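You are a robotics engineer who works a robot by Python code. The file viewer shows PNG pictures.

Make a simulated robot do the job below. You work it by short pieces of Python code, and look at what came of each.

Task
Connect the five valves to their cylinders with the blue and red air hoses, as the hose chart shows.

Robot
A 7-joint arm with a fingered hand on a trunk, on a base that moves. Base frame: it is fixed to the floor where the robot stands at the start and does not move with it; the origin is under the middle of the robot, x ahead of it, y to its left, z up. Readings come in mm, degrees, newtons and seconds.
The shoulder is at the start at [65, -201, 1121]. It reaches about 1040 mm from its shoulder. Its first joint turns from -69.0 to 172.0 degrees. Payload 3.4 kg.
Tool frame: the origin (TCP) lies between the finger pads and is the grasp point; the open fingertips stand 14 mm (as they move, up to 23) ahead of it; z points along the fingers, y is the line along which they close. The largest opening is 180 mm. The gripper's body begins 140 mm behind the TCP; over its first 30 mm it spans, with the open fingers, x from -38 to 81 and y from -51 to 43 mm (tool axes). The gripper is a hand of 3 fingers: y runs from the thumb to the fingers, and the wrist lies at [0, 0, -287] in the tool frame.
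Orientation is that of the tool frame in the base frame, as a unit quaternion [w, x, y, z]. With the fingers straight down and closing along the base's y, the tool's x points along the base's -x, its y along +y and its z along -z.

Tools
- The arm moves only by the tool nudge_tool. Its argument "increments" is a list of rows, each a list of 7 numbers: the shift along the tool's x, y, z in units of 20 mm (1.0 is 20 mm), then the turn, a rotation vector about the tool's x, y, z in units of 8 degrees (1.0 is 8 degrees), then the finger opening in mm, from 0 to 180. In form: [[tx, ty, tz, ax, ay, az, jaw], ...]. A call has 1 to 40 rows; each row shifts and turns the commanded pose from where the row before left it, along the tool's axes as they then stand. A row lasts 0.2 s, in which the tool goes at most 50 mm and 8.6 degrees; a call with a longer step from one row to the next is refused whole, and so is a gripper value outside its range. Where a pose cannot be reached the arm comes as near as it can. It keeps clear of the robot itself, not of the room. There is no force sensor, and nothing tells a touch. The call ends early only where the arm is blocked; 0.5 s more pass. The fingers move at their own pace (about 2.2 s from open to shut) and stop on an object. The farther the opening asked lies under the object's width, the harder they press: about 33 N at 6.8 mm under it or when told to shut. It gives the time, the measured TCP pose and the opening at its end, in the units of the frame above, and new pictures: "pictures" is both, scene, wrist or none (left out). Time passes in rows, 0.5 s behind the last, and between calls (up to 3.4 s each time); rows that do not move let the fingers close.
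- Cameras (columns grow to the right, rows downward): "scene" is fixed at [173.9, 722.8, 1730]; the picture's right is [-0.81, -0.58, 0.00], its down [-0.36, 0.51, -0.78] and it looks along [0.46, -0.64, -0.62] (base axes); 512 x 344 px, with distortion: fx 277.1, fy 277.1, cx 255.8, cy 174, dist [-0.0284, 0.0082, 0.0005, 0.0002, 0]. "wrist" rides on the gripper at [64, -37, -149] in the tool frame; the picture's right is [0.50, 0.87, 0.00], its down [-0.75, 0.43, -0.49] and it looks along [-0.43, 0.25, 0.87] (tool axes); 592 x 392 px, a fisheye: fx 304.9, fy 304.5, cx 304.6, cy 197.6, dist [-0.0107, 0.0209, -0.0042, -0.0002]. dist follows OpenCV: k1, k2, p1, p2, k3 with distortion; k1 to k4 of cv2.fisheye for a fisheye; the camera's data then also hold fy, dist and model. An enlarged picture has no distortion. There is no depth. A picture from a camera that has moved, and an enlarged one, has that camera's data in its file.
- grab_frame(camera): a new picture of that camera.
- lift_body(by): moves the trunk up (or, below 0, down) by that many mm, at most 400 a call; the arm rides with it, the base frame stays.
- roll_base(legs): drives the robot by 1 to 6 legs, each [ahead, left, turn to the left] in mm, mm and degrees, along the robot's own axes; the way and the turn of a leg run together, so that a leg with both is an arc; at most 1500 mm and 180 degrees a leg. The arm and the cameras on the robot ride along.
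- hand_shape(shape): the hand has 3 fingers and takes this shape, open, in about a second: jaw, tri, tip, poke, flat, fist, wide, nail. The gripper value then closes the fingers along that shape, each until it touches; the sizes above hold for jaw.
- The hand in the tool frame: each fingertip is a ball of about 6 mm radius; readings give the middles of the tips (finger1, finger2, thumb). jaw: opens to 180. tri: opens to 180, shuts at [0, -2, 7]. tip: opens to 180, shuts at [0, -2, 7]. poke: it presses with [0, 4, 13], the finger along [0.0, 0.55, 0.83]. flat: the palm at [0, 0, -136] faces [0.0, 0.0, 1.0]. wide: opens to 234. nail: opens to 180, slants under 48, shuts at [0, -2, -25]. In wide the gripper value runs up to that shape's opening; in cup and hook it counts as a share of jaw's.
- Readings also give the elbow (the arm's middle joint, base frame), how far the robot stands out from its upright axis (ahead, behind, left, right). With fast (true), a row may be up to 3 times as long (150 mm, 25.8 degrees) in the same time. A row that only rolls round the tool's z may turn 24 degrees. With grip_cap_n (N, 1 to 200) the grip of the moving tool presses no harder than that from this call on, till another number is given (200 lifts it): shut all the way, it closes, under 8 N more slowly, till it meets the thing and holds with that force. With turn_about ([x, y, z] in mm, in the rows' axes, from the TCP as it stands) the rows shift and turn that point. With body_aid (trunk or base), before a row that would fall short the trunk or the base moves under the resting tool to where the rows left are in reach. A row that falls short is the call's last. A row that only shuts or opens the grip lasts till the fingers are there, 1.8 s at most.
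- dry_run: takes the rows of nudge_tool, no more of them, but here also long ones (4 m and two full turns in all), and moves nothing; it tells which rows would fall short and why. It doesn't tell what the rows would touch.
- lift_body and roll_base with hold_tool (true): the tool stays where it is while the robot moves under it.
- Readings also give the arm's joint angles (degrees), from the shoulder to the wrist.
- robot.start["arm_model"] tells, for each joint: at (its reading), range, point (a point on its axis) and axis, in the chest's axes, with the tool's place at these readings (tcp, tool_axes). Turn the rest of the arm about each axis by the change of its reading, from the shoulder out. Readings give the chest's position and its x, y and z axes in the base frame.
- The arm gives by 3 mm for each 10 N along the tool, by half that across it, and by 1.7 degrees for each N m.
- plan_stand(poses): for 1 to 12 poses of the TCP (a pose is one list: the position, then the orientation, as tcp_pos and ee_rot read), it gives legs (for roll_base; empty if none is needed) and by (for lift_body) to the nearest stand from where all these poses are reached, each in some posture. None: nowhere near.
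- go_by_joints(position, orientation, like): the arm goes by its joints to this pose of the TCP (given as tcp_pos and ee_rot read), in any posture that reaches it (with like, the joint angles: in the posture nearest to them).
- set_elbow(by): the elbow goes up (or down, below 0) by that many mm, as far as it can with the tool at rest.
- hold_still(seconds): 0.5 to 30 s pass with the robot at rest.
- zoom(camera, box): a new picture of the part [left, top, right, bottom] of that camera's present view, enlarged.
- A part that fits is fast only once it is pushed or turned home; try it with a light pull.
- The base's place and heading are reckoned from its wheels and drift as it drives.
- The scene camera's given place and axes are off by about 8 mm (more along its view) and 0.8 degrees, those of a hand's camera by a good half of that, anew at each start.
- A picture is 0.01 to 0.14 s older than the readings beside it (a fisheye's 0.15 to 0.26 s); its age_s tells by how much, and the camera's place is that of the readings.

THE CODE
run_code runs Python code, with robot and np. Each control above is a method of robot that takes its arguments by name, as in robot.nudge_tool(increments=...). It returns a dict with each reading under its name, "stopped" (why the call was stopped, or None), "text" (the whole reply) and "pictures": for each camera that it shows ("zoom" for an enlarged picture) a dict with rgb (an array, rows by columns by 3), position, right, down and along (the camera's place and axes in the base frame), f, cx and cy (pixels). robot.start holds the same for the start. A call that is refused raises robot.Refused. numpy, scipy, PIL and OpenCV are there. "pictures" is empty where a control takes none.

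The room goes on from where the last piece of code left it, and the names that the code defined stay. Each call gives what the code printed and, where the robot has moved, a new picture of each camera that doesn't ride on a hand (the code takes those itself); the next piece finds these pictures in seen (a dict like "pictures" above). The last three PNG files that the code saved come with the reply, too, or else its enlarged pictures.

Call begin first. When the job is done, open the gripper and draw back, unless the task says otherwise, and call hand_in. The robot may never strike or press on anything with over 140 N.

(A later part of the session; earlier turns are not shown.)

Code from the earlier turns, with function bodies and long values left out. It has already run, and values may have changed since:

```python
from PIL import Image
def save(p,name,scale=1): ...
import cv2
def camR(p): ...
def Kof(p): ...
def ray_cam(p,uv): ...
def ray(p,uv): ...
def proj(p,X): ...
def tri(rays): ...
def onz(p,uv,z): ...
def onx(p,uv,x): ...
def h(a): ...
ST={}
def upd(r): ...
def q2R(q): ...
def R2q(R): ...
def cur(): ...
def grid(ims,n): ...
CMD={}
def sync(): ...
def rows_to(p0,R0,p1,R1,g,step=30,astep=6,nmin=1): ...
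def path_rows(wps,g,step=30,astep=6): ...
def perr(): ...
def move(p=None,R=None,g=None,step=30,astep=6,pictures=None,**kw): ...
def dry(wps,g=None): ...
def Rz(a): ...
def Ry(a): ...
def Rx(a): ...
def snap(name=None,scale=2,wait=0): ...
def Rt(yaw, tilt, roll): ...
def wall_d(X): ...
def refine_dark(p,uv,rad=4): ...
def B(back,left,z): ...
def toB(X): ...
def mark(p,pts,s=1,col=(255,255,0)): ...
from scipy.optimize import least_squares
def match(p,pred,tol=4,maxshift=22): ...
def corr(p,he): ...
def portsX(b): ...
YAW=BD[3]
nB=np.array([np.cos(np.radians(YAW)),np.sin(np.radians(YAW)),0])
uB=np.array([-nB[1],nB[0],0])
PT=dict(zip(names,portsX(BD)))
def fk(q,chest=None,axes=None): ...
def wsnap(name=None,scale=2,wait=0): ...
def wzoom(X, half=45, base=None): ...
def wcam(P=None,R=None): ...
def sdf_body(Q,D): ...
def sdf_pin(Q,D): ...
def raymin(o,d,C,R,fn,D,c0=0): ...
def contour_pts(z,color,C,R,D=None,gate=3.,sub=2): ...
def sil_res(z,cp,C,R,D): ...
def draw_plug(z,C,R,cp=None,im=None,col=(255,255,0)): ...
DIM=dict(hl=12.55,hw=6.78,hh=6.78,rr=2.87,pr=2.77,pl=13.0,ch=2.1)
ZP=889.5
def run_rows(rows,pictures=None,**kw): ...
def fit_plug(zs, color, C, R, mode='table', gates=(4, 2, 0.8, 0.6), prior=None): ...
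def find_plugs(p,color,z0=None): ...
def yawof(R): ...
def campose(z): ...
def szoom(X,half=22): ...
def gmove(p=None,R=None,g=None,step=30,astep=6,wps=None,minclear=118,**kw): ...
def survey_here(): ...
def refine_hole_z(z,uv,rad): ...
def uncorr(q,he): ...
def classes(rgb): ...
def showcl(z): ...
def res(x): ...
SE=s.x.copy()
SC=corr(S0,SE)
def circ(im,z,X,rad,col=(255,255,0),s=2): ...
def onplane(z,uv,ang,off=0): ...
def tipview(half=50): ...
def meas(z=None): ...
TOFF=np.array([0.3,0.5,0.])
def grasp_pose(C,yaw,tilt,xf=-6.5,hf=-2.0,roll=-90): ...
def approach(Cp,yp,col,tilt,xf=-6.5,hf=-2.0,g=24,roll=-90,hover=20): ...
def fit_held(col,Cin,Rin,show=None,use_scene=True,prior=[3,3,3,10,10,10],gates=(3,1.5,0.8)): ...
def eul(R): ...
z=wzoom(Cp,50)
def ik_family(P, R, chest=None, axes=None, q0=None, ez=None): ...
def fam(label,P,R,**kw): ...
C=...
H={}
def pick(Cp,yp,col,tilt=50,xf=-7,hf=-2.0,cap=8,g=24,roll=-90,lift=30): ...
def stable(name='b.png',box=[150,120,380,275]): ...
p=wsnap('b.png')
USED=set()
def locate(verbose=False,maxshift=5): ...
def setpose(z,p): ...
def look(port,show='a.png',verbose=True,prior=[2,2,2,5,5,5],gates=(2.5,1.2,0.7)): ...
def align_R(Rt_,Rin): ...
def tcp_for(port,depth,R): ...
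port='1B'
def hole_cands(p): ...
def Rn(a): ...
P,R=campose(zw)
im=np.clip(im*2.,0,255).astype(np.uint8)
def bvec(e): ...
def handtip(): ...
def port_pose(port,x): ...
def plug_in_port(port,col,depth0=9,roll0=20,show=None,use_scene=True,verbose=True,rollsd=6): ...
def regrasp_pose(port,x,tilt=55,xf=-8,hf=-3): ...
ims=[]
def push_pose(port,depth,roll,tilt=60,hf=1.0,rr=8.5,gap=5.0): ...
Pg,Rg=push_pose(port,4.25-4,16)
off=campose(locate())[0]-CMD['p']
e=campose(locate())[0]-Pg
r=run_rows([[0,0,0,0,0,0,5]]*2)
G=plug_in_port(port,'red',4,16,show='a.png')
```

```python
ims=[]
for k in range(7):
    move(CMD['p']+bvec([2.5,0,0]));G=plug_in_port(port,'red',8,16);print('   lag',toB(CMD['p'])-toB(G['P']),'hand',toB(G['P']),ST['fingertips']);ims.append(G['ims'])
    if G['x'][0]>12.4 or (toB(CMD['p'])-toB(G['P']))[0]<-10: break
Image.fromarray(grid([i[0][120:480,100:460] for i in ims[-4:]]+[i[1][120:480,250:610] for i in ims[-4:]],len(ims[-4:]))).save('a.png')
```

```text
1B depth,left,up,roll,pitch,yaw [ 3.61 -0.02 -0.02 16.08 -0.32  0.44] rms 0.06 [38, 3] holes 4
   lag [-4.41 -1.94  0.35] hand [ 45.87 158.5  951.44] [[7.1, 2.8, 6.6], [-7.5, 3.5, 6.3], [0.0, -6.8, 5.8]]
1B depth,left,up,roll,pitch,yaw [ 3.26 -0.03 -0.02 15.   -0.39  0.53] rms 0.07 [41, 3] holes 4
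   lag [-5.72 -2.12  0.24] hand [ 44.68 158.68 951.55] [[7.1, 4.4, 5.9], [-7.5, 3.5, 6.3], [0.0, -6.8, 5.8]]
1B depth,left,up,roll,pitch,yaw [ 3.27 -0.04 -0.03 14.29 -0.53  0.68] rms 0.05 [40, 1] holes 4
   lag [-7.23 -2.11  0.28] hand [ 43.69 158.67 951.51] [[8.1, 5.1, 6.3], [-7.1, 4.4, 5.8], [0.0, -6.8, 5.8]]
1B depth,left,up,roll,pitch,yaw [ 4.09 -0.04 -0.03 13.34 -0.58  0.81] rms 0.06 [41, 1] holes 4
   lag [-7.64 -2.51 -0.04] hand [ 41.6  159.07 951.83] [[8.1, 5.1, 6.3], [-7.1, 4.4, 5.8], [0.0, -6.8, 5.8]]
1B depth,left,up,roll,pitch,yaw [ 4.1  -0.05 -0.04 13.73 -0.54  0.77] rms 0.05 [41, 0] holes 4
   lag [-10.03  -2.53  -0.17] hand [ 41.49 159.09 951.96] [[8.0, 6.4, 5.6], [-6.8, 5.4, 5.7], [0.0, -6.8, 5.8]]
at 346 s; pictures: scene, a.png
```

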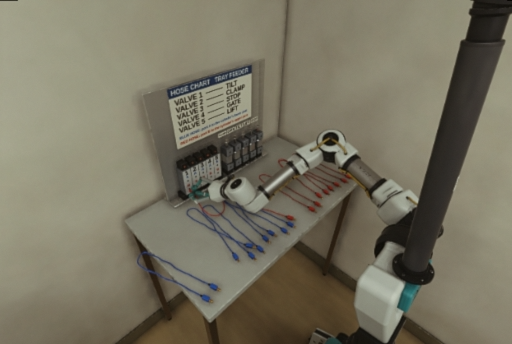

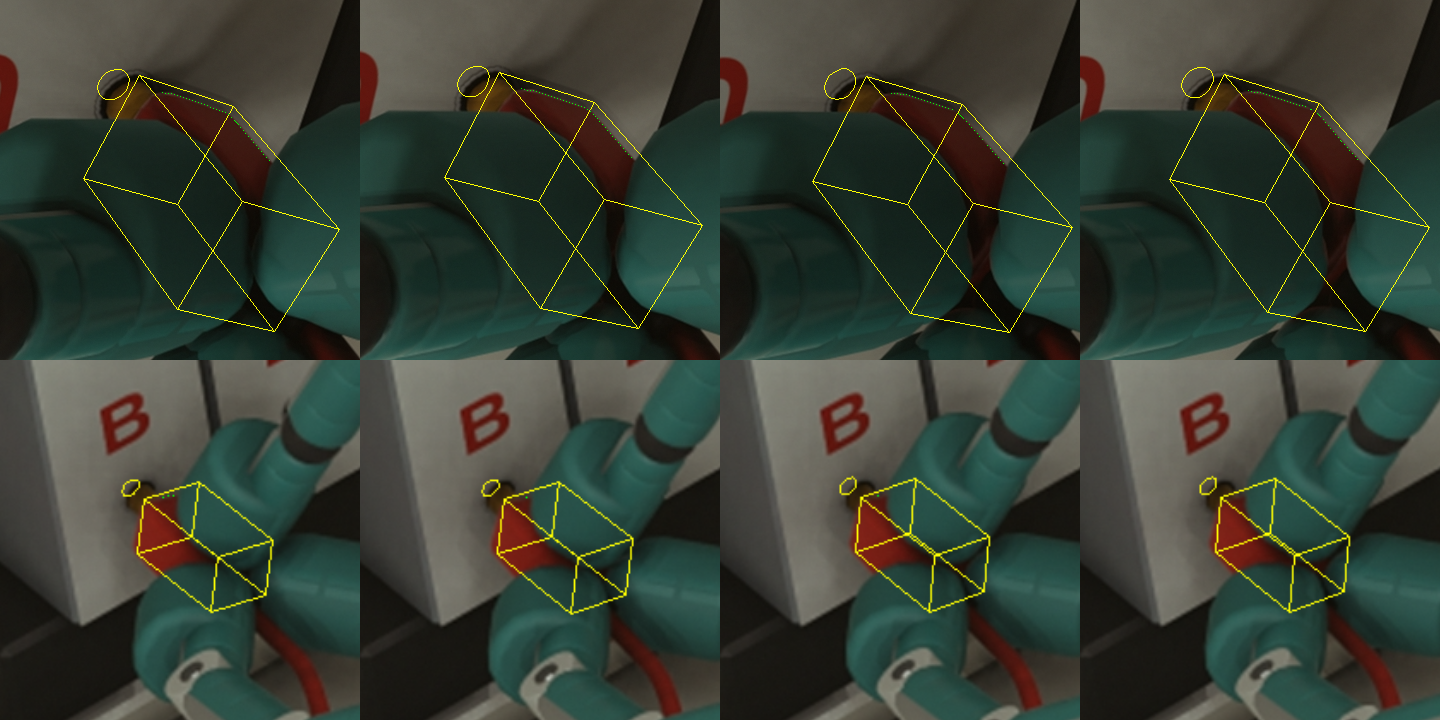

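```python
def plug_in_port(port,col,depth0=9,roll0=20,show=None,use_scene=True,verbose=True,rollsd=6,tiltsd=4,x0=None):
    p=locate();C0,R0=port_pose(port,[depth0,0,0,roll0,0,0])
    zw=setpose(wzoom(C0,50),p);Z=[zw]+([szoom(C0,14)] if use_scene else [])
    allc=[contour_pts(z,col,C0,R0,gate=7,sub=3) for z in Z]
    for cp in allc: cp['pin']=np.zeros((0,2))
    cand=[]
    for d in np.arange(max(3,depth0-5),min(14.1,depth0+6),1.0):
        for pt in (-4,-1.5,1.5):
          for yw in (-3,0,3):
            C,R=port_pose(port,[d,0,0,roll0,pt,yw]);es=[sil_res(z,cp,C,R,DIM) for z,cp in zip(Z,allc)]
            sc=sum(w*(np.exp(-e**2/0.6).sum()-0.3*((e>1.2)&(e<4)).sum()) for w,e in zip((1,3),es))
            cand.append((sc,d,pt,yw))
    cand.sort(reverse=True);best=None
    for c in cand[:2]:
        x=np.array([c[1],0,0,roll0,c[2],c[3]],float)
        for gate in(1.8,0.8):
            C,R=port_pose(port,x);cps=[]
            for z,cp in zip(Z,allc):
                e=sil_res(z,cp,C,R,DIM);cps.append(dict(body=cp['body'][np.abs(e)<gate] if len(e) else cp['body'][:0],pin=cp['pin']))
            def res(x):
                C,R=port_pose(port,x);return np.concatenate([sil_res(z,cp,C,R,DIM)/0.3 for z,cp in zip(Z,cps)]+[(x-[depth0,0,0,roll0,0,0])/[8,.1,.1,rollsd/2,tiltsd,tiltsd]])
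            s=least_squares(res,x,loss='soft_l1',max_nfev=15);x=s.x
        C,R=port_pose(port,x);sc=sum(w*np.exp(-sil_res(z,cp,C,R,DIM)**2/0.2).sum() for w,z,cp in zip((1,3),Z,allc))
        if best is None or sc>best[0]: best=(sc,x,cps,s)
    _,x,cps,s=best
    C,R=port_pose(port,x);ims=[draw_plug(z,C,R,cp) for z,cp in zip(Z,cps)]
    if use_scene: ims[1]=cv2.resize(ims[1],(876,592))
    if show: Image.fromarray(np.hstack(ims)).save(show)
    n=[len(c['body']) for c in cps];rms=float(np.sqrt(np.mean(s.fun[:-6]**2))*.3) if sum(n)>1 else 9
    if verbose: print(port,'depth %.1f roll %.0f pitch %.1f yaw %.1f'%(x[0],x[3],x[4],x[5]),'rms',round(rms,2),n,'holes',p['nh'])
    return dict(x=x,Z=Z,ims=ims,p=p,P=campose(p)[0],n=n,rms=rms)
import time;t=time.time()
G=plug_in_port(port,'red',6,15,show='b.png');print(time.time()-t)
move(CMD['p']+bvec([-7,0,0]));r=run_rows([[0,0,0,0,0,0,28]]*3)
G=plug_in_port(port,'red',6,15)
move(CMD['p']+bvec([-3,0,14]),step=6);upd(robot.hold_still(seconds=0.5))
G=plug_in_port(port,'red',6,15,show='a.png')
```

```text
1B depth 6.4 roll 17 pitch -9.2 yaw -5.4 rms 0.09 [39, 13] holes 4
6.02862286567688
1B depth 5.9 roll 14 pitch -6.6 yaw -4.0 rms 0.26 [130, 38] holes 3
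1B depth 5.5 roll 15 pitch -4.2 yaw -2.4 rms 0.23 [105, 28] holes 3
at 349 s; pictures: scene, b.png, a.png
```

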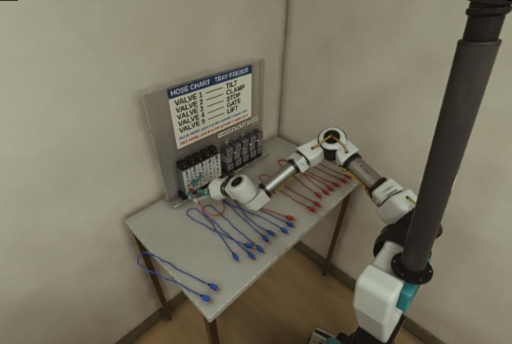

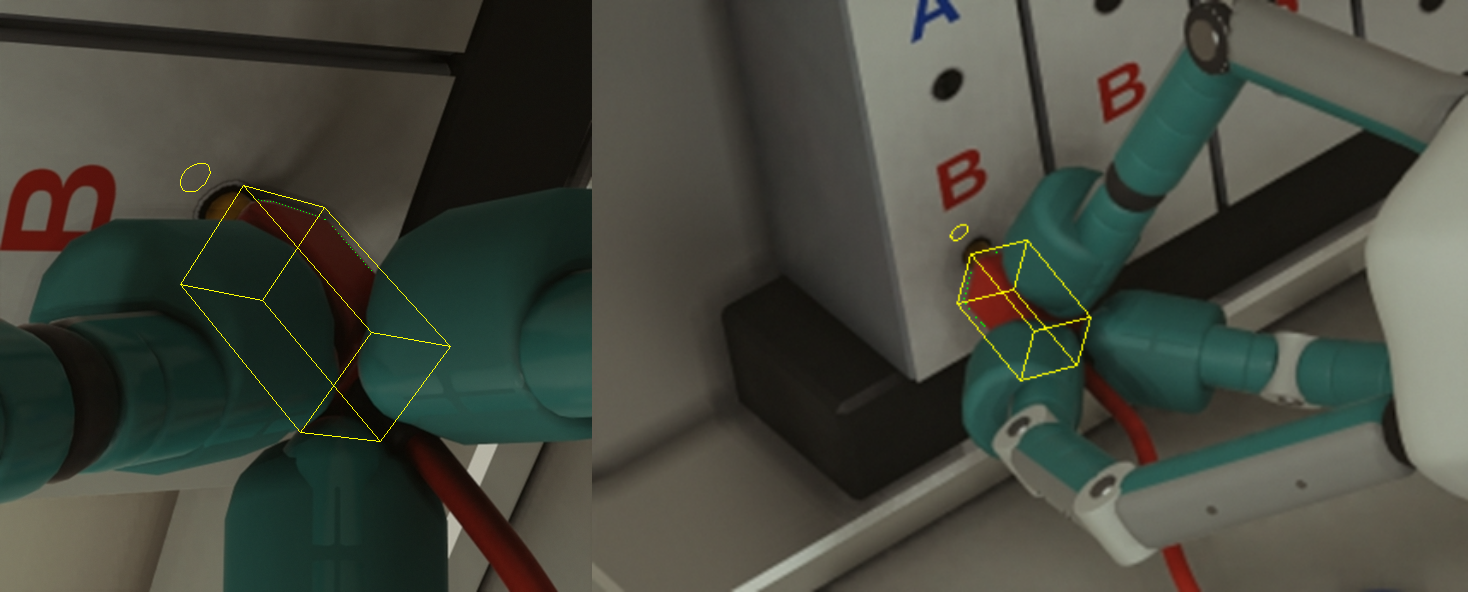

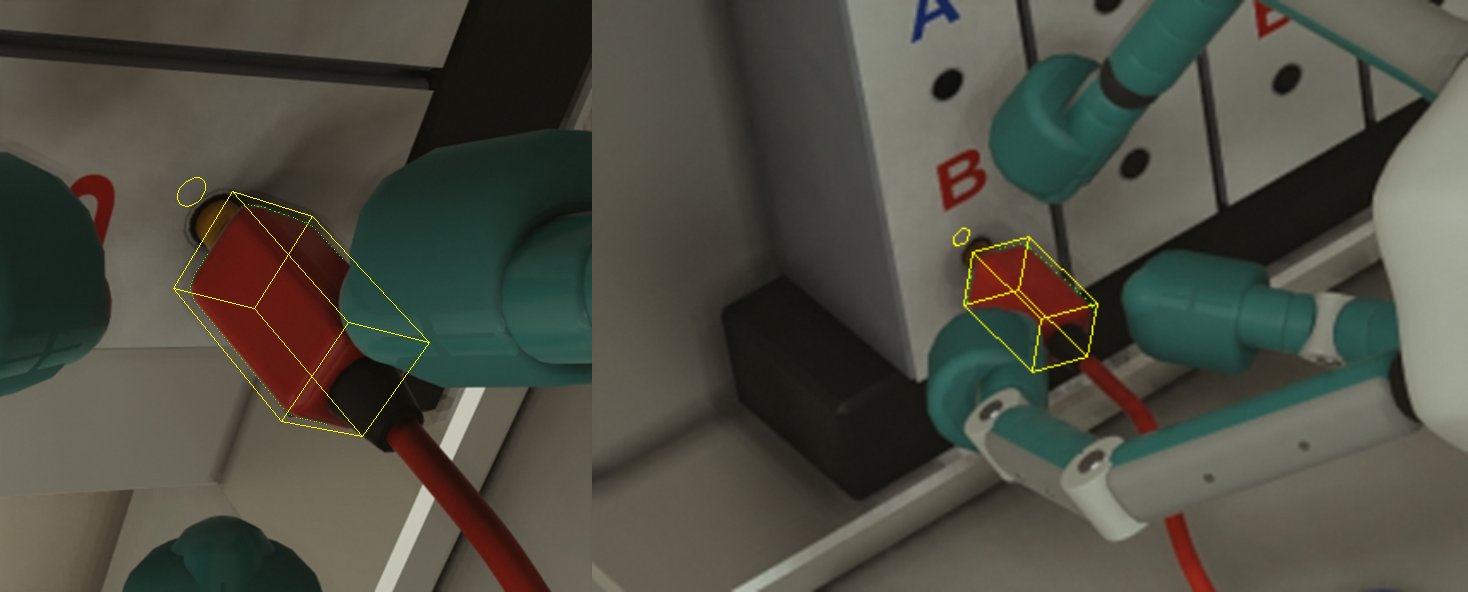

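```python
def regrasp_pose(port,x,tilt=55,xf=-8,hf=-2.5):
    C,R=port_pose(port,x);R0=port_pose(port,[x[0],0,0,x[3],0,0])[1];Rtool=R0@Rt(0,tilt,-90);loc=Rz(90)@np.array([6.5,0,7.])+TOFF
    return C+R@np.array([xf,0,hf])-Rtool@loc,Rtool
x=G['x'];Pg,Rg=regrasp_pose(port,x,tilt=58);off=G['P']-CMD['p']
move(Pg-off+bvec([-6,0,6]),Rg,g=26,step=6);move(Pg-off,Rg,step=4);e=campose(locate())[0]-Pg;print(e);move(CMD['p']-0.8*e);print(campose(locate())[0]-Pg)
r=run_rows([[0,0,0,0,0,0,3]]*5,grip_cap_n=18);print(r['grip_width'],r['fingertips'])
G=plug_in_port(port,'red',6,15);print('   lag',toB(CMD['p'])-toB(G['P']),'hand',toB(G['P']),ST['fingertips']);ims=[G['ims']]
for k in range(5):
    x=G['x'];L=30-x[0]
    corr_=np.array([0 if k<1 else 1.5,np.radians(x[5])*L*0.9,-np.radians(x[4])*L*0.9]);corr_[1:]=np.clip(corr_[1:],-1.5,1.5)
    move(CMD['p']+bvec(corr_));G=plug_in_port(port,'red',x[0]+1,15);print('  ',corr_,'lag',toB(CMD['p'])-toB(G['P']),'hand',toB(G['P']),ST['fingertips']);ims.append(G['ims'])
    if G['x'][0]>12.4: break
Image.fromarray(grid([i[0][120:480,100:460] for i in ims[-4:]]+[i[1][120:480,250:610] for i in ims[-4:]],len(ims[-4:]))).save('a.png')
```

```text
[-0.71  0.94 -0.17]
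[-0.53  0.59 -0.09]
13.3 [[10.0, 4.4, 6.7], [-10.9, 5.6, 6.6], [0.6, -9.8, 5.3]]
1B depth 6.0 roll 14 pitch -5.0 yaw -4.2 rms 0.25 [64, 12] holes 3
   lag [-1.97 -1.74  0.38] hand [ 29.23 158.88 948.71] [[10.0, 4.4, 6.7], [-10.9, 5.6, 6.6], [0.6, -9.8, 5.3]]
1B depth 6.1 roll 15 pitch -3.2 yaw -2.5 rms 0.26 [63, 9] holes 3
   [ 0.  -1.5  1.5] lag [-1.95 -1.95  0.33] hand [ 29.22 157.59 950.26] [[10.0, 4.4, 6.7], [-10.6, 7.2, 7.1], [-0.1, -8.9, 4.8]]
1B depth 6.1 roll 14 pitch -1.8 yaw -1.0 rms 0.19 [59, 9] holes 3
   [ 1.5  -0.93  1.19] lag [-3.29 -2.21  0.72] hand [ 29.05 156.92 951.06] [[10.0, 4.4, 6.7], [-9.6, 6.2, 7.4], [-0.8, -7.6, 4.7]]
1B depth 6.5 roll 16 pitch 1.0 yaw -1.6 rms 0.24 [53, 10] holes 3
   [ 1.5  -0.39  0.67] lag [-3.87 -2.05 -0.8 ] hand [ 28.14 156.36 953.25] [[9.9, 6.5, 6.7], [-9.6, 6.2, 7.4], [-0.2, -6.2, 4.3]]
1B depth 6.6 roll 14 pitch -0.5 yaw -1.3 rms 0.24 [53, 12] holes 3
   [ 1.5  -0.61 -0.35] lag [-4.58 -2.48 -0.99] hand [ 27.35 156.19 953.08] [[10.3, 6.8, 6.7], [-10.8, 7.1, 7.5], [-0.2, -6.2, 4.3]]
1B depth 6.6 roll 14 pitch -1.9 yaw -0.6 rms 0.29 [55, 10] holes 3
   [ 1.5  -0.46  0.18] lag [-5.82 -2.93 -0.11] hand [ 27.09 156.17 952.39] [[10.3, 6.8, 6.7], [-10.9, 8.1, 6.4], [-0.2, -6.2, 4.3]]
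at 358 s; pictures: scene, a.png
```

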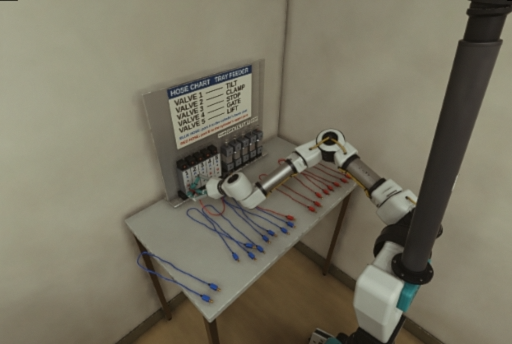

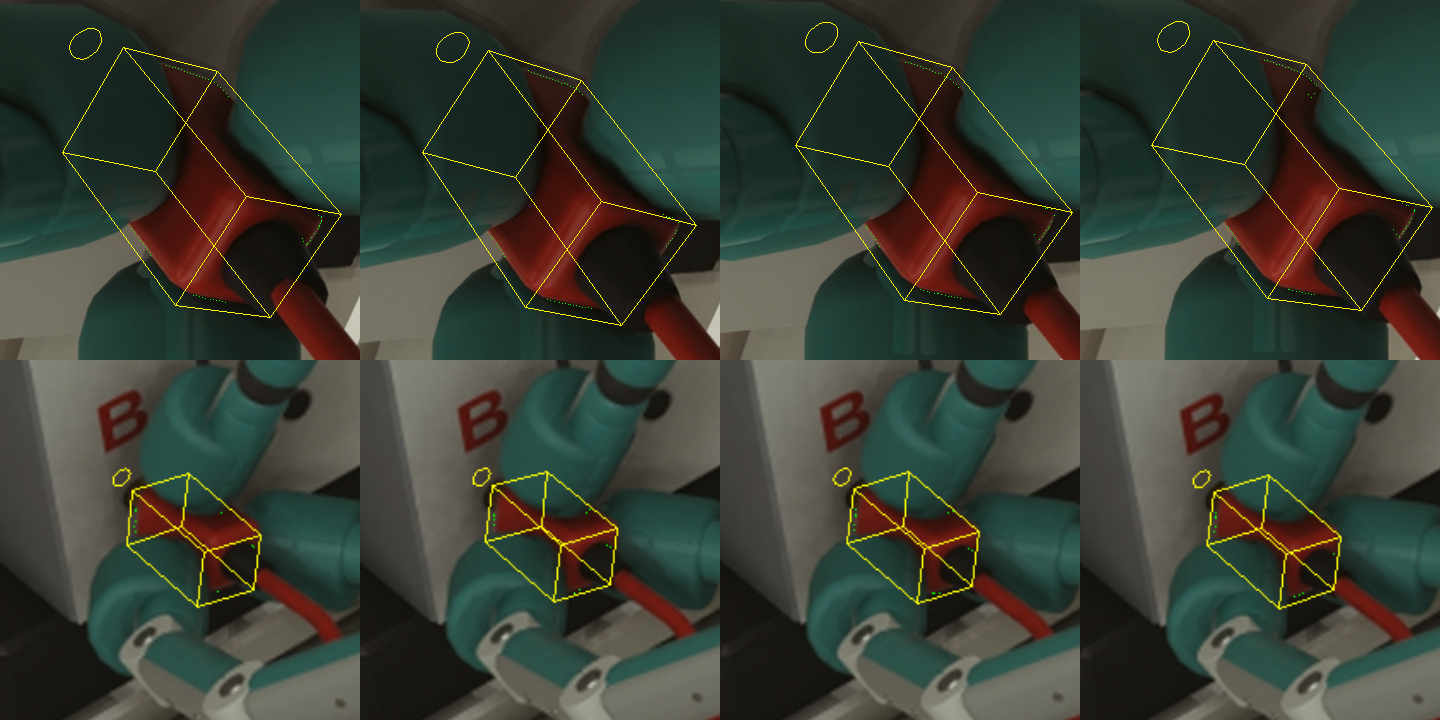

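```python
r=run_rows([[0,0,0,0,0,0,3]]*2,grip_cap_n=28)
for k in range(6):
    x=G['x'];L=30-x[0]
    corr_=np.array([1.5,np.radians(x[5])*L*0.8,-np.radians(x[4])*L*0.8]);corr_[1:]=np.clip(corr_[1:],-1.2,1.2)
    move(CMD['p']+bvec(corr_));upd(robot.hold_still(seconds=1));G=plug_in_port(port,'red',x[0]+1.5,15);lag=toB(CMD['p'])-toB(G['P']);print('  ',corr_,'lag',lag,'hand',toB(G['P']),ST['fingertips']);ims.append(G['ims'])
    if G['x'][0]>12.4 or lag[0]<-12: break
Image.fromarray(grid([i[0][120:480,100:460] for i in ims[-4:]]+[i[1][120:480,250:610] for i in ims[-4:]],len(ims[-4:]))).save('a.png')
```

```text
1B depth 7.9 roll 15 pitch -2.8 yaw -1.2 rms 0.27 [46, 10] holes 3
   [ 1.5  -0.19  0.63] lag [-5.78 -2.82  0.03] hand [ 25.54 155.87 952.87] [[8.8, 6.9, 7.1], [-9.4, 8.1, 8.1], [-0.4, -4.9, 3.4]]
1B depth 7.7 roll 17 pitch 1.4 yaw 0.0 rms 0.34 [50, 8] holes 3
   [ 1.5  -0.37  0.86] lag [-6.92 -3.19 -0.25] hand [ 25.19 155.87 954.01] [[8.8, 6.9, 7.1], [-9.4, 8.1, 8.1], [0.6, -5.1, 5.0]]
1B depth 6.9 roll 17 pitch 2.6 yaw 2.0 rms 0.41 [55, 10] holes 4
   [ 1.5   0.01 -0.44] lag [-8.4  -2.87 -0.88] hand [ 25.16 155.56 954.2 ] [[8.8, 6.9, 7.1], [-9.4, 8.1, 8.1], [0.6, -5.1, 5.0]]
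1B depth 9.4 roll 18 pitch -1.4 yaw -1.0 rms 0.32 [54, 11] holes 3
   [ 1.5   0.63 -0.85] lag [-8.37 -2.68 -1.2 ] hand [ 23.63 156.01 953.68] [[8.8, 6.9, 7.1], [-9.4, 8.1, 8.1], [0.6, -5.1, 5.0]]
1B depth 12.4 roll 18 pitch -0.4 yaw -0.2 rms 0.32 [60, 14] holes 4
   [ 1.5  -0.3   0.41] lag [-6.7  -2.93 -0.82] hand [ 20.46 155.95 953.71] [[8.8, 6.9, 7.1], [-9.4, 8.1, 8.1], [0.6, -5.1, 5.0]]
1B depth 12.5 roll 17 pitch 1.2 yaw 0.4 rms 0.3 [54, 18] holes 2
   [ 1.5  -0.05  0.09] lag [-7.31 -3.41 -0.73] hand [ 19.57 156.38 953.71] [[8.8, 6.9, 7.1], [-9.4, 8.1, 8.1], [0.6, -5.1, 5.0]]
at 368 s; pictures: scene, a.png
```

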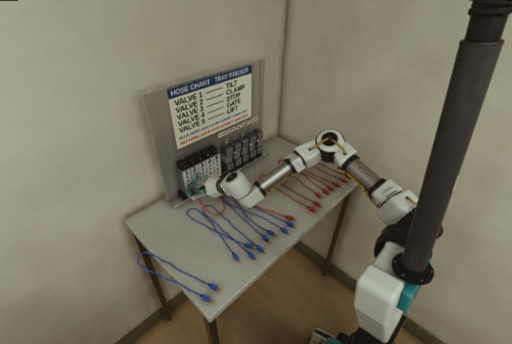

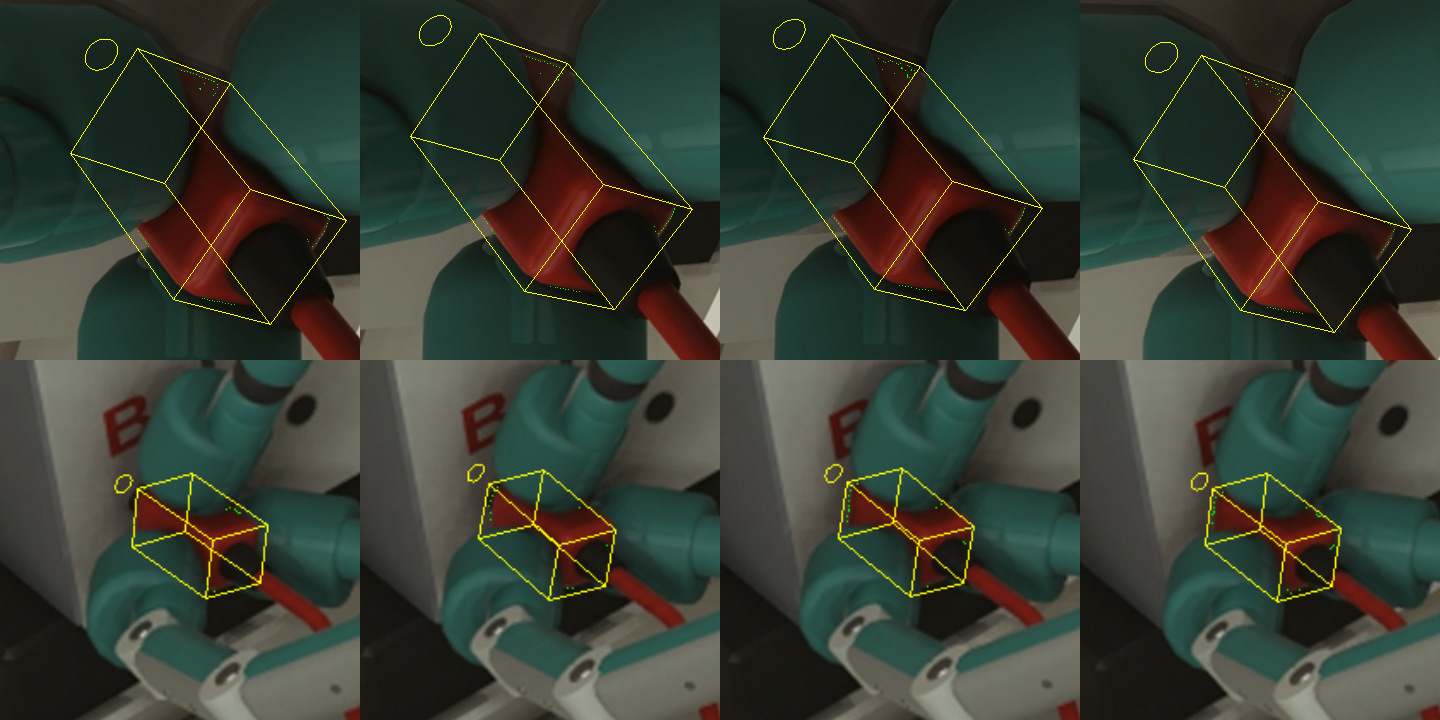

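```python
def handlag():
    P=campose(locate())[0];return toB(CMD['p'])-toB(P),toB(P)
for d in (1.5,1.5,-4,-4,-2,-2,-1.5):
    move(CMD['p']+bvec([d,0,0]));upd(robot.hold_still(seconds=0.5));print(d,*handlag(),ST['fingertips'])
G=plug_in_port(port,'red',12,17)
move(CMD['p']+bvec([3,0,0]));r=run_rows([[0,0,0,0,0,0,3]]*1,grip_cap_n=6);r=run_rows([[0,0,0,0,0,0,20]]*2);print(r['fingertips']);G=plug_in_port(port,'red',12,17)
move(CMD['p']+bvec([-5,0,1]),g=26);move(CMD['p']+bvec([-13,0,13]),step=6);upd(robot.hold_still(seconds=1))
G=plug_in_port(port,'red',12,17,show='a.png')
```

```text
1.5 [-8.52 -3.68 -1.17] [ 19.29 156.65 954.15] [[10.5, 8.2, 6.6], [-9.8, 8.9, 7.7], [-0.6, -4.1, 5.2]]
1.5 [-9.8  -3.7  -0.96] [ 19.06 156.67 953.94] [[8.5, 7.8, 6.8], [-9.8, 8.9, 7.7], [-0.2, -4.1, 3.9]]
-4 [-6.36 -3.56 -0.82] [ 19.63 156.53 953.8 ] [[8.5, 7.8, 6.8], [-9.8, 8.9, 7.7], [0.2, -4.1, 4.8]]
-4 [-2.62 -3.54 -0.31] [ 19.89 156.51 953.29] [[8.5, 7.8, 6.8], [-9.3, 8.5, 7.3], [-0.6, -5.7, 5.3]]
-2 [-1.66 -3.13 -0.5 ] [ 20.92 156.1  953.48] [[9.0, 7.1, 6.9], [-9.3, 8.5, 7.3], [-0.6, -5.7, 5.3]]
-2 [-0.13 -2.74 -0.36] [ 21.39 155.71 953.34] [[9.0, 7.1, 6.9], [-9.3, 8.5, 7.3], [-0.6, -5.7, 5.3]]
-1.5 [ 0.76 -2.5  -0.5 ] [ 22.01 155.47 953.48] [[9.0, 7.1, 6.9], [-9.9, 6.7, 7.3], [-0.6, -6.1, 5.0]]
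1B depth 12.3 roll 21 pitch 1.3 yaw 2.0 rms 0.35 [67, 13] holes 3
[[13.4, 8.4, 7.1], [-15.5, 8.3, 6.5], [0.1, -11.5, 6.8]]
1B depth 12.5 roll 16 pitch -1.8 yaw -0.8 rms 0.32 [142, 25] holes 3
1B depth 12.0 roll 11 pitch 1.7 yaw 1.9 rms 0.22 [128, 37] holes 4
at 381 s; pictures: scene, a.png
```

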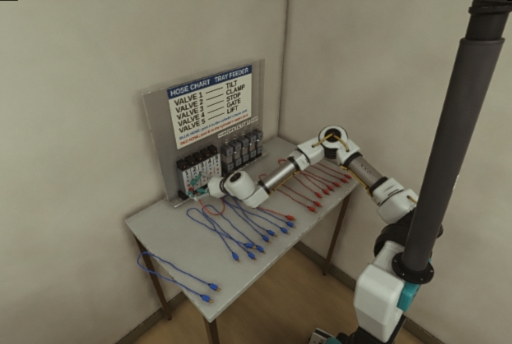

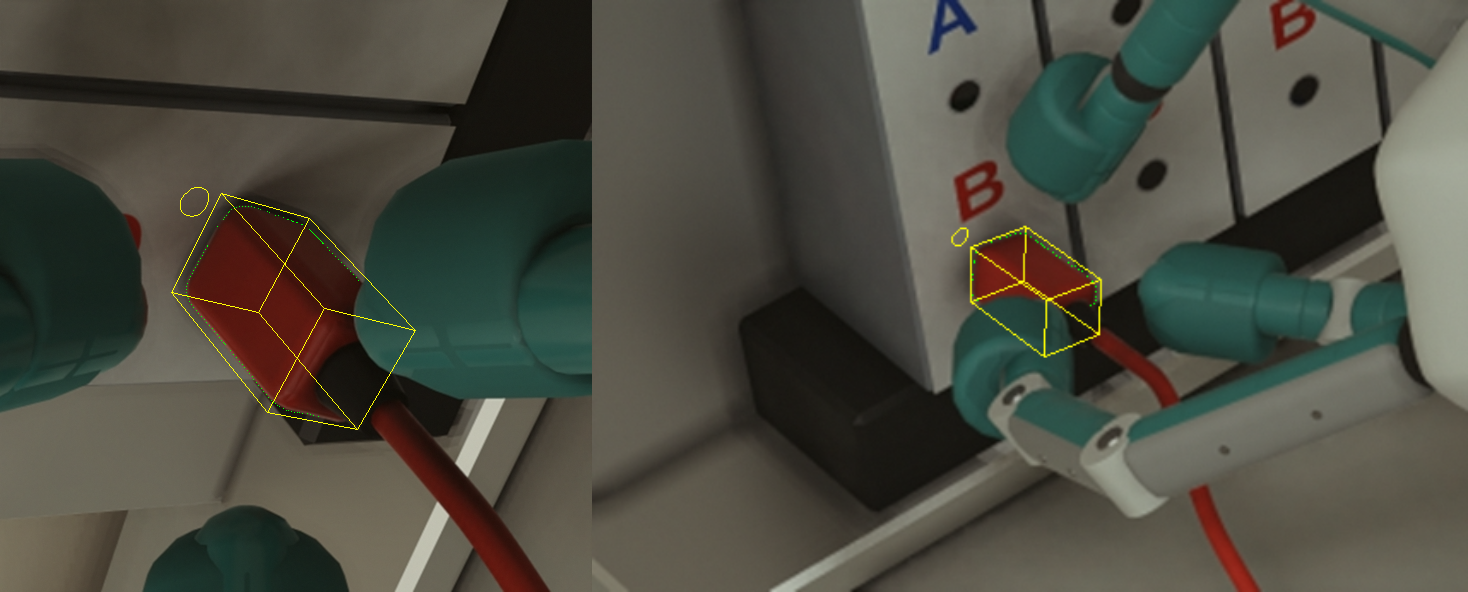

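```python
USED.add('1B')
def graze_pose(port,dz=90,back=80,tilt=15):
    b=toB(PT[port]);return B(back,b[1],b[2]+dz),Rt(YAW,tilt,-150)
P_,R_=graze_pose('1B',dz=70)
r=gmove(wps=[(CMD['p']+bvec([-45,0,45]),CMD['R']),(P_+bvec([-20,0,0]),R_),(P_,R_)],g=20,step=15);print(r['joint angles'])
upd(robot.hold_still(seconds=0.5));p=locate(True);save(p,'b.png',2)
z=setpose(wzoom(PT['1B']-nB*10,30),p);print(toB(z['position']))
im=np.clip(z['rgb']*1.6,0,255).astype(np.uint8);C,R=port_pose('1B',[13,0,0,12,0,0]);Image.fromarray(np.hstack([im,draw_plug(z,C,R,im=im.copy())])).save('a.png')
```

```text
Traceback (most recent call last):
  File "code64", line 6, in <module>
    r=gmove(wps=[(CMD['p']+bvec([-45,0,45]),CMD['R']),(P_+bvec([-20,0,0]),R_),(P_,R_)],g=20,step=15);print(r['joint angles'])
  File "code34", line 9, in gmove
    r=run_rows(rows[:n],**kw);rows=rows[n:]
  File "code26", line 12, in run_rows
    e=perr(); sync(); raise RuntimeError('stopped: '+str(e)+r['text'])
                      ^^^^^^^^^^^^^^^^^^^^^^^^^^^^^^^^^^^^^^^^^^^^^^^^
RuntimeError: stopped: (array([-20.69,   4.56,  -0.36]), array([ 3.41, -2.81, -3.96]))clock: 387.5
tcp_pos: [818.0, 163.2, 1013.6]
ee_rot: [-0.055, 0.917, -0.368, 0.142]
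grip_width: 20.7
shape: jaw
fingertips: [[14.1, 7.6, 7.3], [-14.1, 7.8, 6.6], [0.5, -17.1, 6.8]]
joint angles: [115.4, 6.0, -91.4, 69.6, 90.6, -85.9, -171.9]
elbow: [447.8, -64.7, 1229.5]
out of reach, approached as far as the arm can: row 3 (row 3: joint 7 at its end (1 is at the shoulder); short by 1.0 mm and 6.0 degrees)
joints allow a turn about the tool's z of: [340.0, 0.0]
trunk travel left (down, up): [-228.0, 314.0]
robot x, y, heading: [53.3, 211.5, -9.3]
stands out: [809.0, 278.0, 266.0, 281.0]
chest position: [98.6, 203.7, 1121.4]
chest axes: [[0.9742, -0.162, -0.157], [0.1643, 0.9864, 0.0017], [0.1546, -0.0275, 0.9876]]
at 388 s; pictures: scene
```

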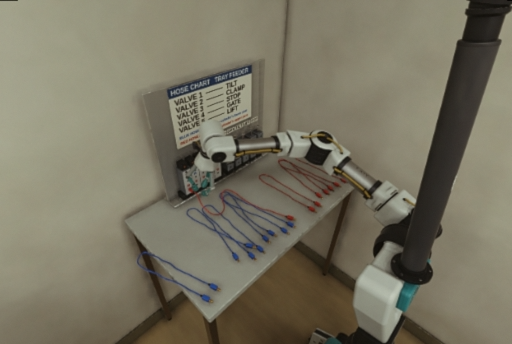

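```python
def graze_pose(port,dz=70,back=85,tilt=12):
    b=toB(PT[port]);return B(back,b[1]+20,b[2]+dz),Rt(YAW,tilt,-128)
P_,R_=graze_pose('1B');r=gmove(P_,R_,step=15);print(r['joint angles'])
upd(robot.hold_still(seconds=0.5));p=locate(True);save(p,'b.png',2)
z=setpose(wzoom(PT['1B']-nB*10,30),p);print(toB(z['position']))
im=np.clip(z['rgb']*1.6,0,255).astype(np.uint8);C,R=port_pose('1B',[13,0,0,12,0,0]);Image.fromarray(np.hstack([im,draw_plug(z,C,R,im=im.copy())])).save('a.png')
```

```text
[114.7, -7.0, -90.4, 44.8, 93.1, -92.1, -166.2]
[  51.43  155.17 1176.68]
at 389 s; pictures: scene, b.png, a.png
```

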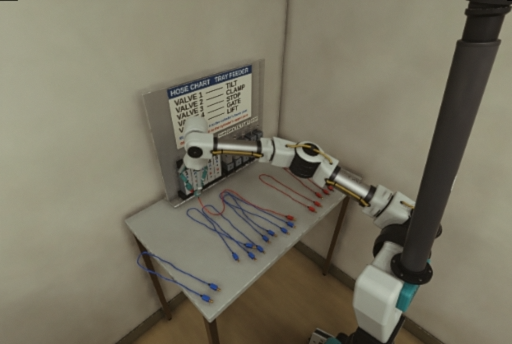

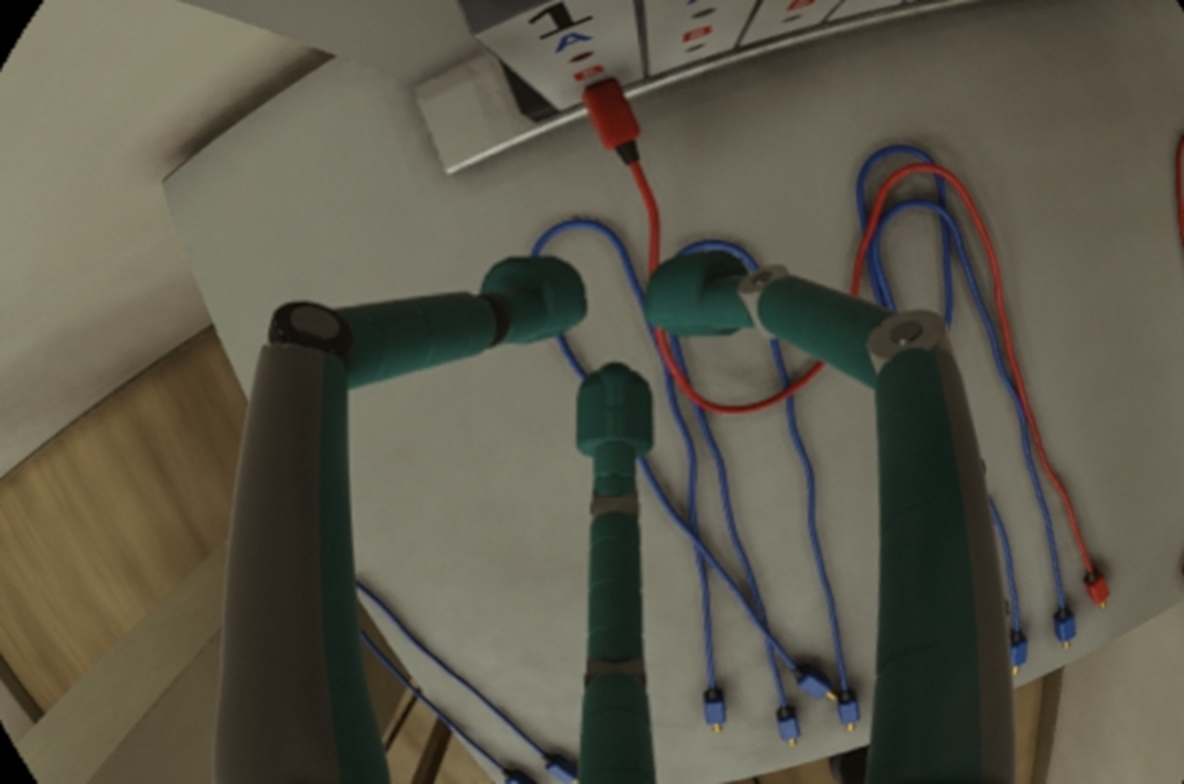

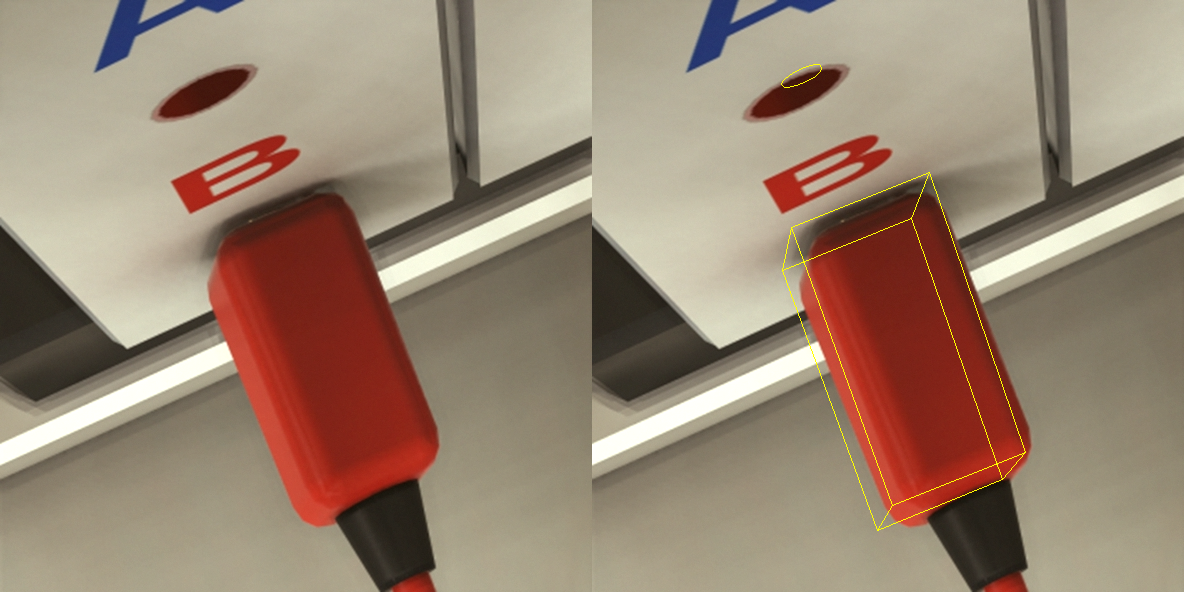

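```python
r=gmove(wps=[(B(200,150,1080),Rt(YAW,20,-90)),(B(300,250,1150),Rt(YAW,0,-60))]);print(r['joint angles'])
z=robot.zoom(camera='scene',box=[255,140,365,222])['pictures']['zoom'];save(z,'a.png',2)
z=robot.zoom(camera='scene',box=[270,150,320,190])['pictures']['zoom'];save(z,'b.png',2)
def scene_plugs(col,box):
    z=corr(robot.zoom(camera='scene',box=box)['pictures']['zoom'],SE);return find_plugs(z,col)
for c,y in scene_plugs('red',[275,160,365,225]): print(c,round(y))
```

```text
[131.2, -4.3, -84.4, 65.8, 118.9, -104.9, -74.5]
[ 400.75 -419.42  889.5 ] 180
[ 406.25 -376.19  889.5 ] 179
[ 425.28 -326.89  889.5 ] -180
[ 440.43 -283.74  889.5 ] 162
[ 445.48 -246.54  889.5 ] 164
[ 463.09 -206.11  889.5 ] 165
[ 442.74 -150.24  889.5 ] 176
[ 449.12 -106.8   889.5 ] 177
[499.37  -8.14 889.5 ] -165
at 394 s; pictures: scene, a.png, b.png
```

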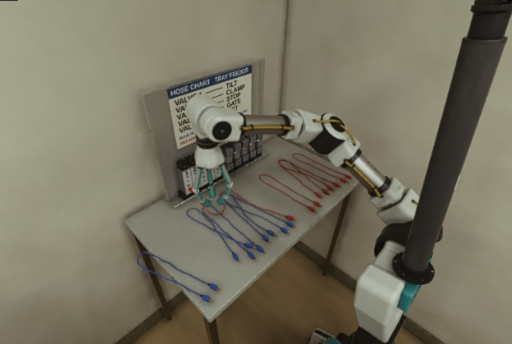

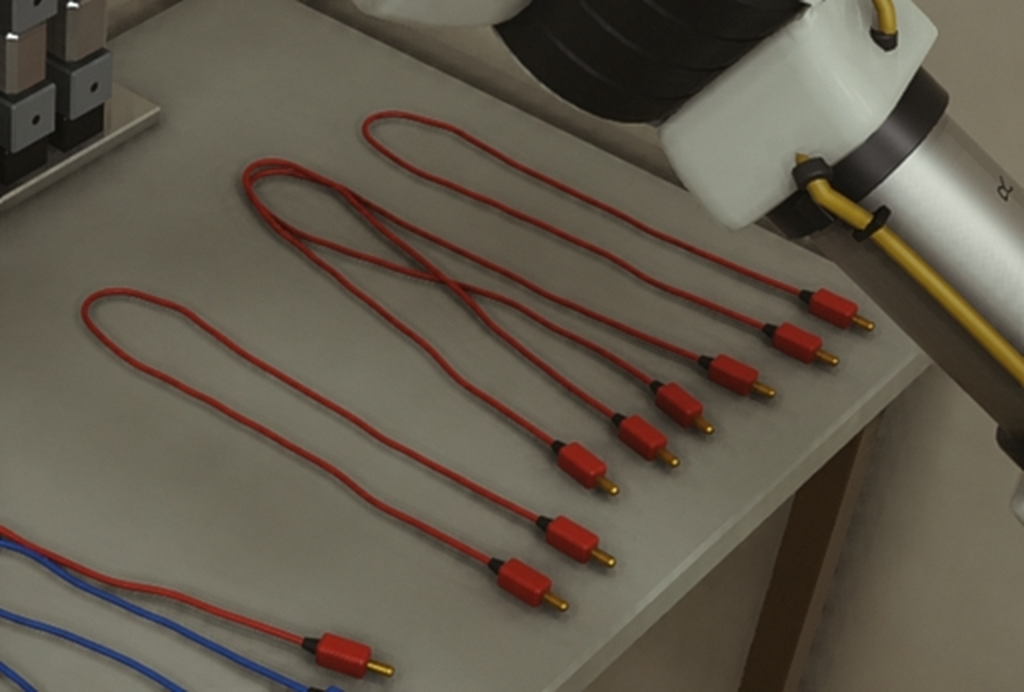

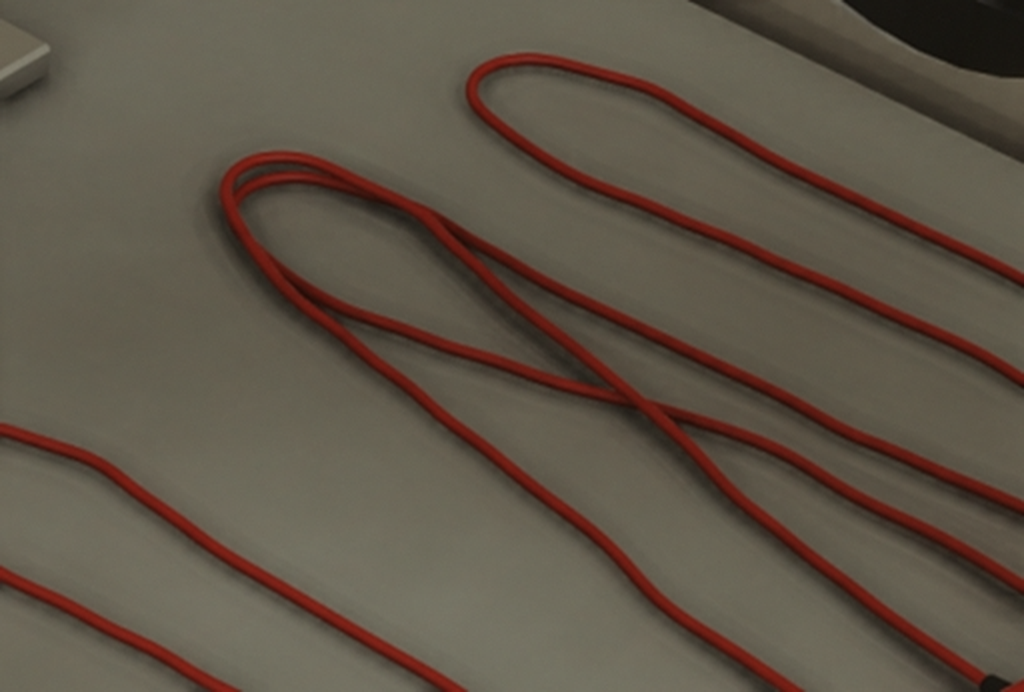

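```python
def ydeg(y): # heading in the range that is reached by turning clockwise from the board's heading
    return YAW+360-((YAW+360-y)%360)
def cur_yaw():
    v=-CMD['R'][:,1]; z=CMD['R'][:,2]; d=v[:2]+z[:2]; return float(np.degrees(np.arctan2(d[1],d[0])))
def sweep(P1,y1,tilt1,tiltmid=25,y0=None,zmid=None):
    # turn the hand (thumb on top) from its heading to y1 while going to P1
    y0=ydeg(cur_yaw()) if y0 is None else y0
    if y0<YAW+30: y0+=360
    P0=CMD['p'].copy();t0=np.degrees(np.arccos(-CMD['R'][2,2]));n=max(1,int(np.ceil(abs(y1-y0)/30)));w=[]
    for k in range(1,n+1):
        s=k/n;t=t0+(tilt1-t0)*s;t=t+(min(tiltmid,t)-t)*min(1,2.5*np.sin(np.pi*s)) if n>2 else t
        P=P0+(np.array(P1)-P0)*s
        if zmid: P[2]+=(zmid-P[2])*np.sin(np.pi*s)
        w.append((P,Rt(y0+(y1-y0)*s,t,-90)))
    return w
def elbow_up():
    if ST['joint angles'][2]>-135:
        upd(robot.set_elbow(by=120))
def to_pick(Cp,yp,tilt=50,zmid=1060):
    yp=ydeg(yp);Pg,Rg=grasp_pose(np.array(Cp,float),yp,tilt)
    w=sweep(Pg+Rz(yp)@[-15,0,115],yp,25,zmid=zmid)
    for P,R in w:
        if wall_d(ST['elbow'])<230: elbow_up()
        gmove(P,R,g=24,step=40,astep=8)
    elbow_up()
    r=gmove(Pg+[0,0,50],Rg);print('over plug',r['joint angles'],round(wall_d(r['elbow'])))
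def port_roll(port):
    d=SC['position']-PT[port];az=np.degrees(np.arctan2(d@uB,d[2]));return float(np.clip(51-az,0,20))
def carry(port,zc=1040,via=None):
    y0=ydeg(H['yaw']);P0=CMD['p'].copy();b=toB(PT[port])
    gmove(P0+Rz(y0)@[-15,0,70],Rt(y0,35,-90),step=20,astep=5)
    if via is not None:
        for v in via: gmove(v,step=25)
    for P,R in sweep(B(140,b[1],max(b[2]+50,1000)),YAW+360,50,30,y0=y0,zmid=zc):
        if wall_d(ST['elbow'])<200: elbow_up()
        gmove(P,R,step=25,astep=6)
    print('carried',ST['joint angles'],ST['grip_width'],ST['fingertips'])
def present(port):
    H['lean']=port_roll(port);Ri=Rn(H['lean'])@align_R(Rt(YAW,50,-90),H['Rin'])
    if wall_d(ST['elbow'])<200: elbow_up()
    gmove(wps=[(tcp_for(port,-60,Ri)+[0,0,15],Ri),(tcp_for(port,-14,Ri),Ri)],step=15);upd(robot.hold_still(seconds=0.5))
    F=look(port,prior=[3,3,3,6,6,6],gates=(3.5,2,1.2,0.7));H['Cin'],H['Rin']=F['Cin'],F['Rin'];return F
to_pick([443,-152,ZP],173)
F=pick([443,-152,ZP],173,'red',xf=-5.5,hf=-2.5)
```

```text
over plug [128.9, 36.7, -131.2, 87.5, 144.3, -112.7, 36.1] 250
plug [ 444.7  -154.19  889.5 ] 171.8 0.13 [(119, 46)]
closed [0.12 1.05 0.36] 12.2 [[11.2, 3.4, 6.7], [-10.5, 5.0, 6.7], [-0.1, -7.0, 4.8]]
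held 11.7 [[11.3, 4.7, 7.5], [-10.5, 5.0, 6.7], [-0.1, -7.0, 4.8]] [ 0.12  0.94 14.57] [176.1    5.18 -17.32] 0.26 [(61, 0), (17, 22)]
at 411 s; pictures: scene, a.png
```

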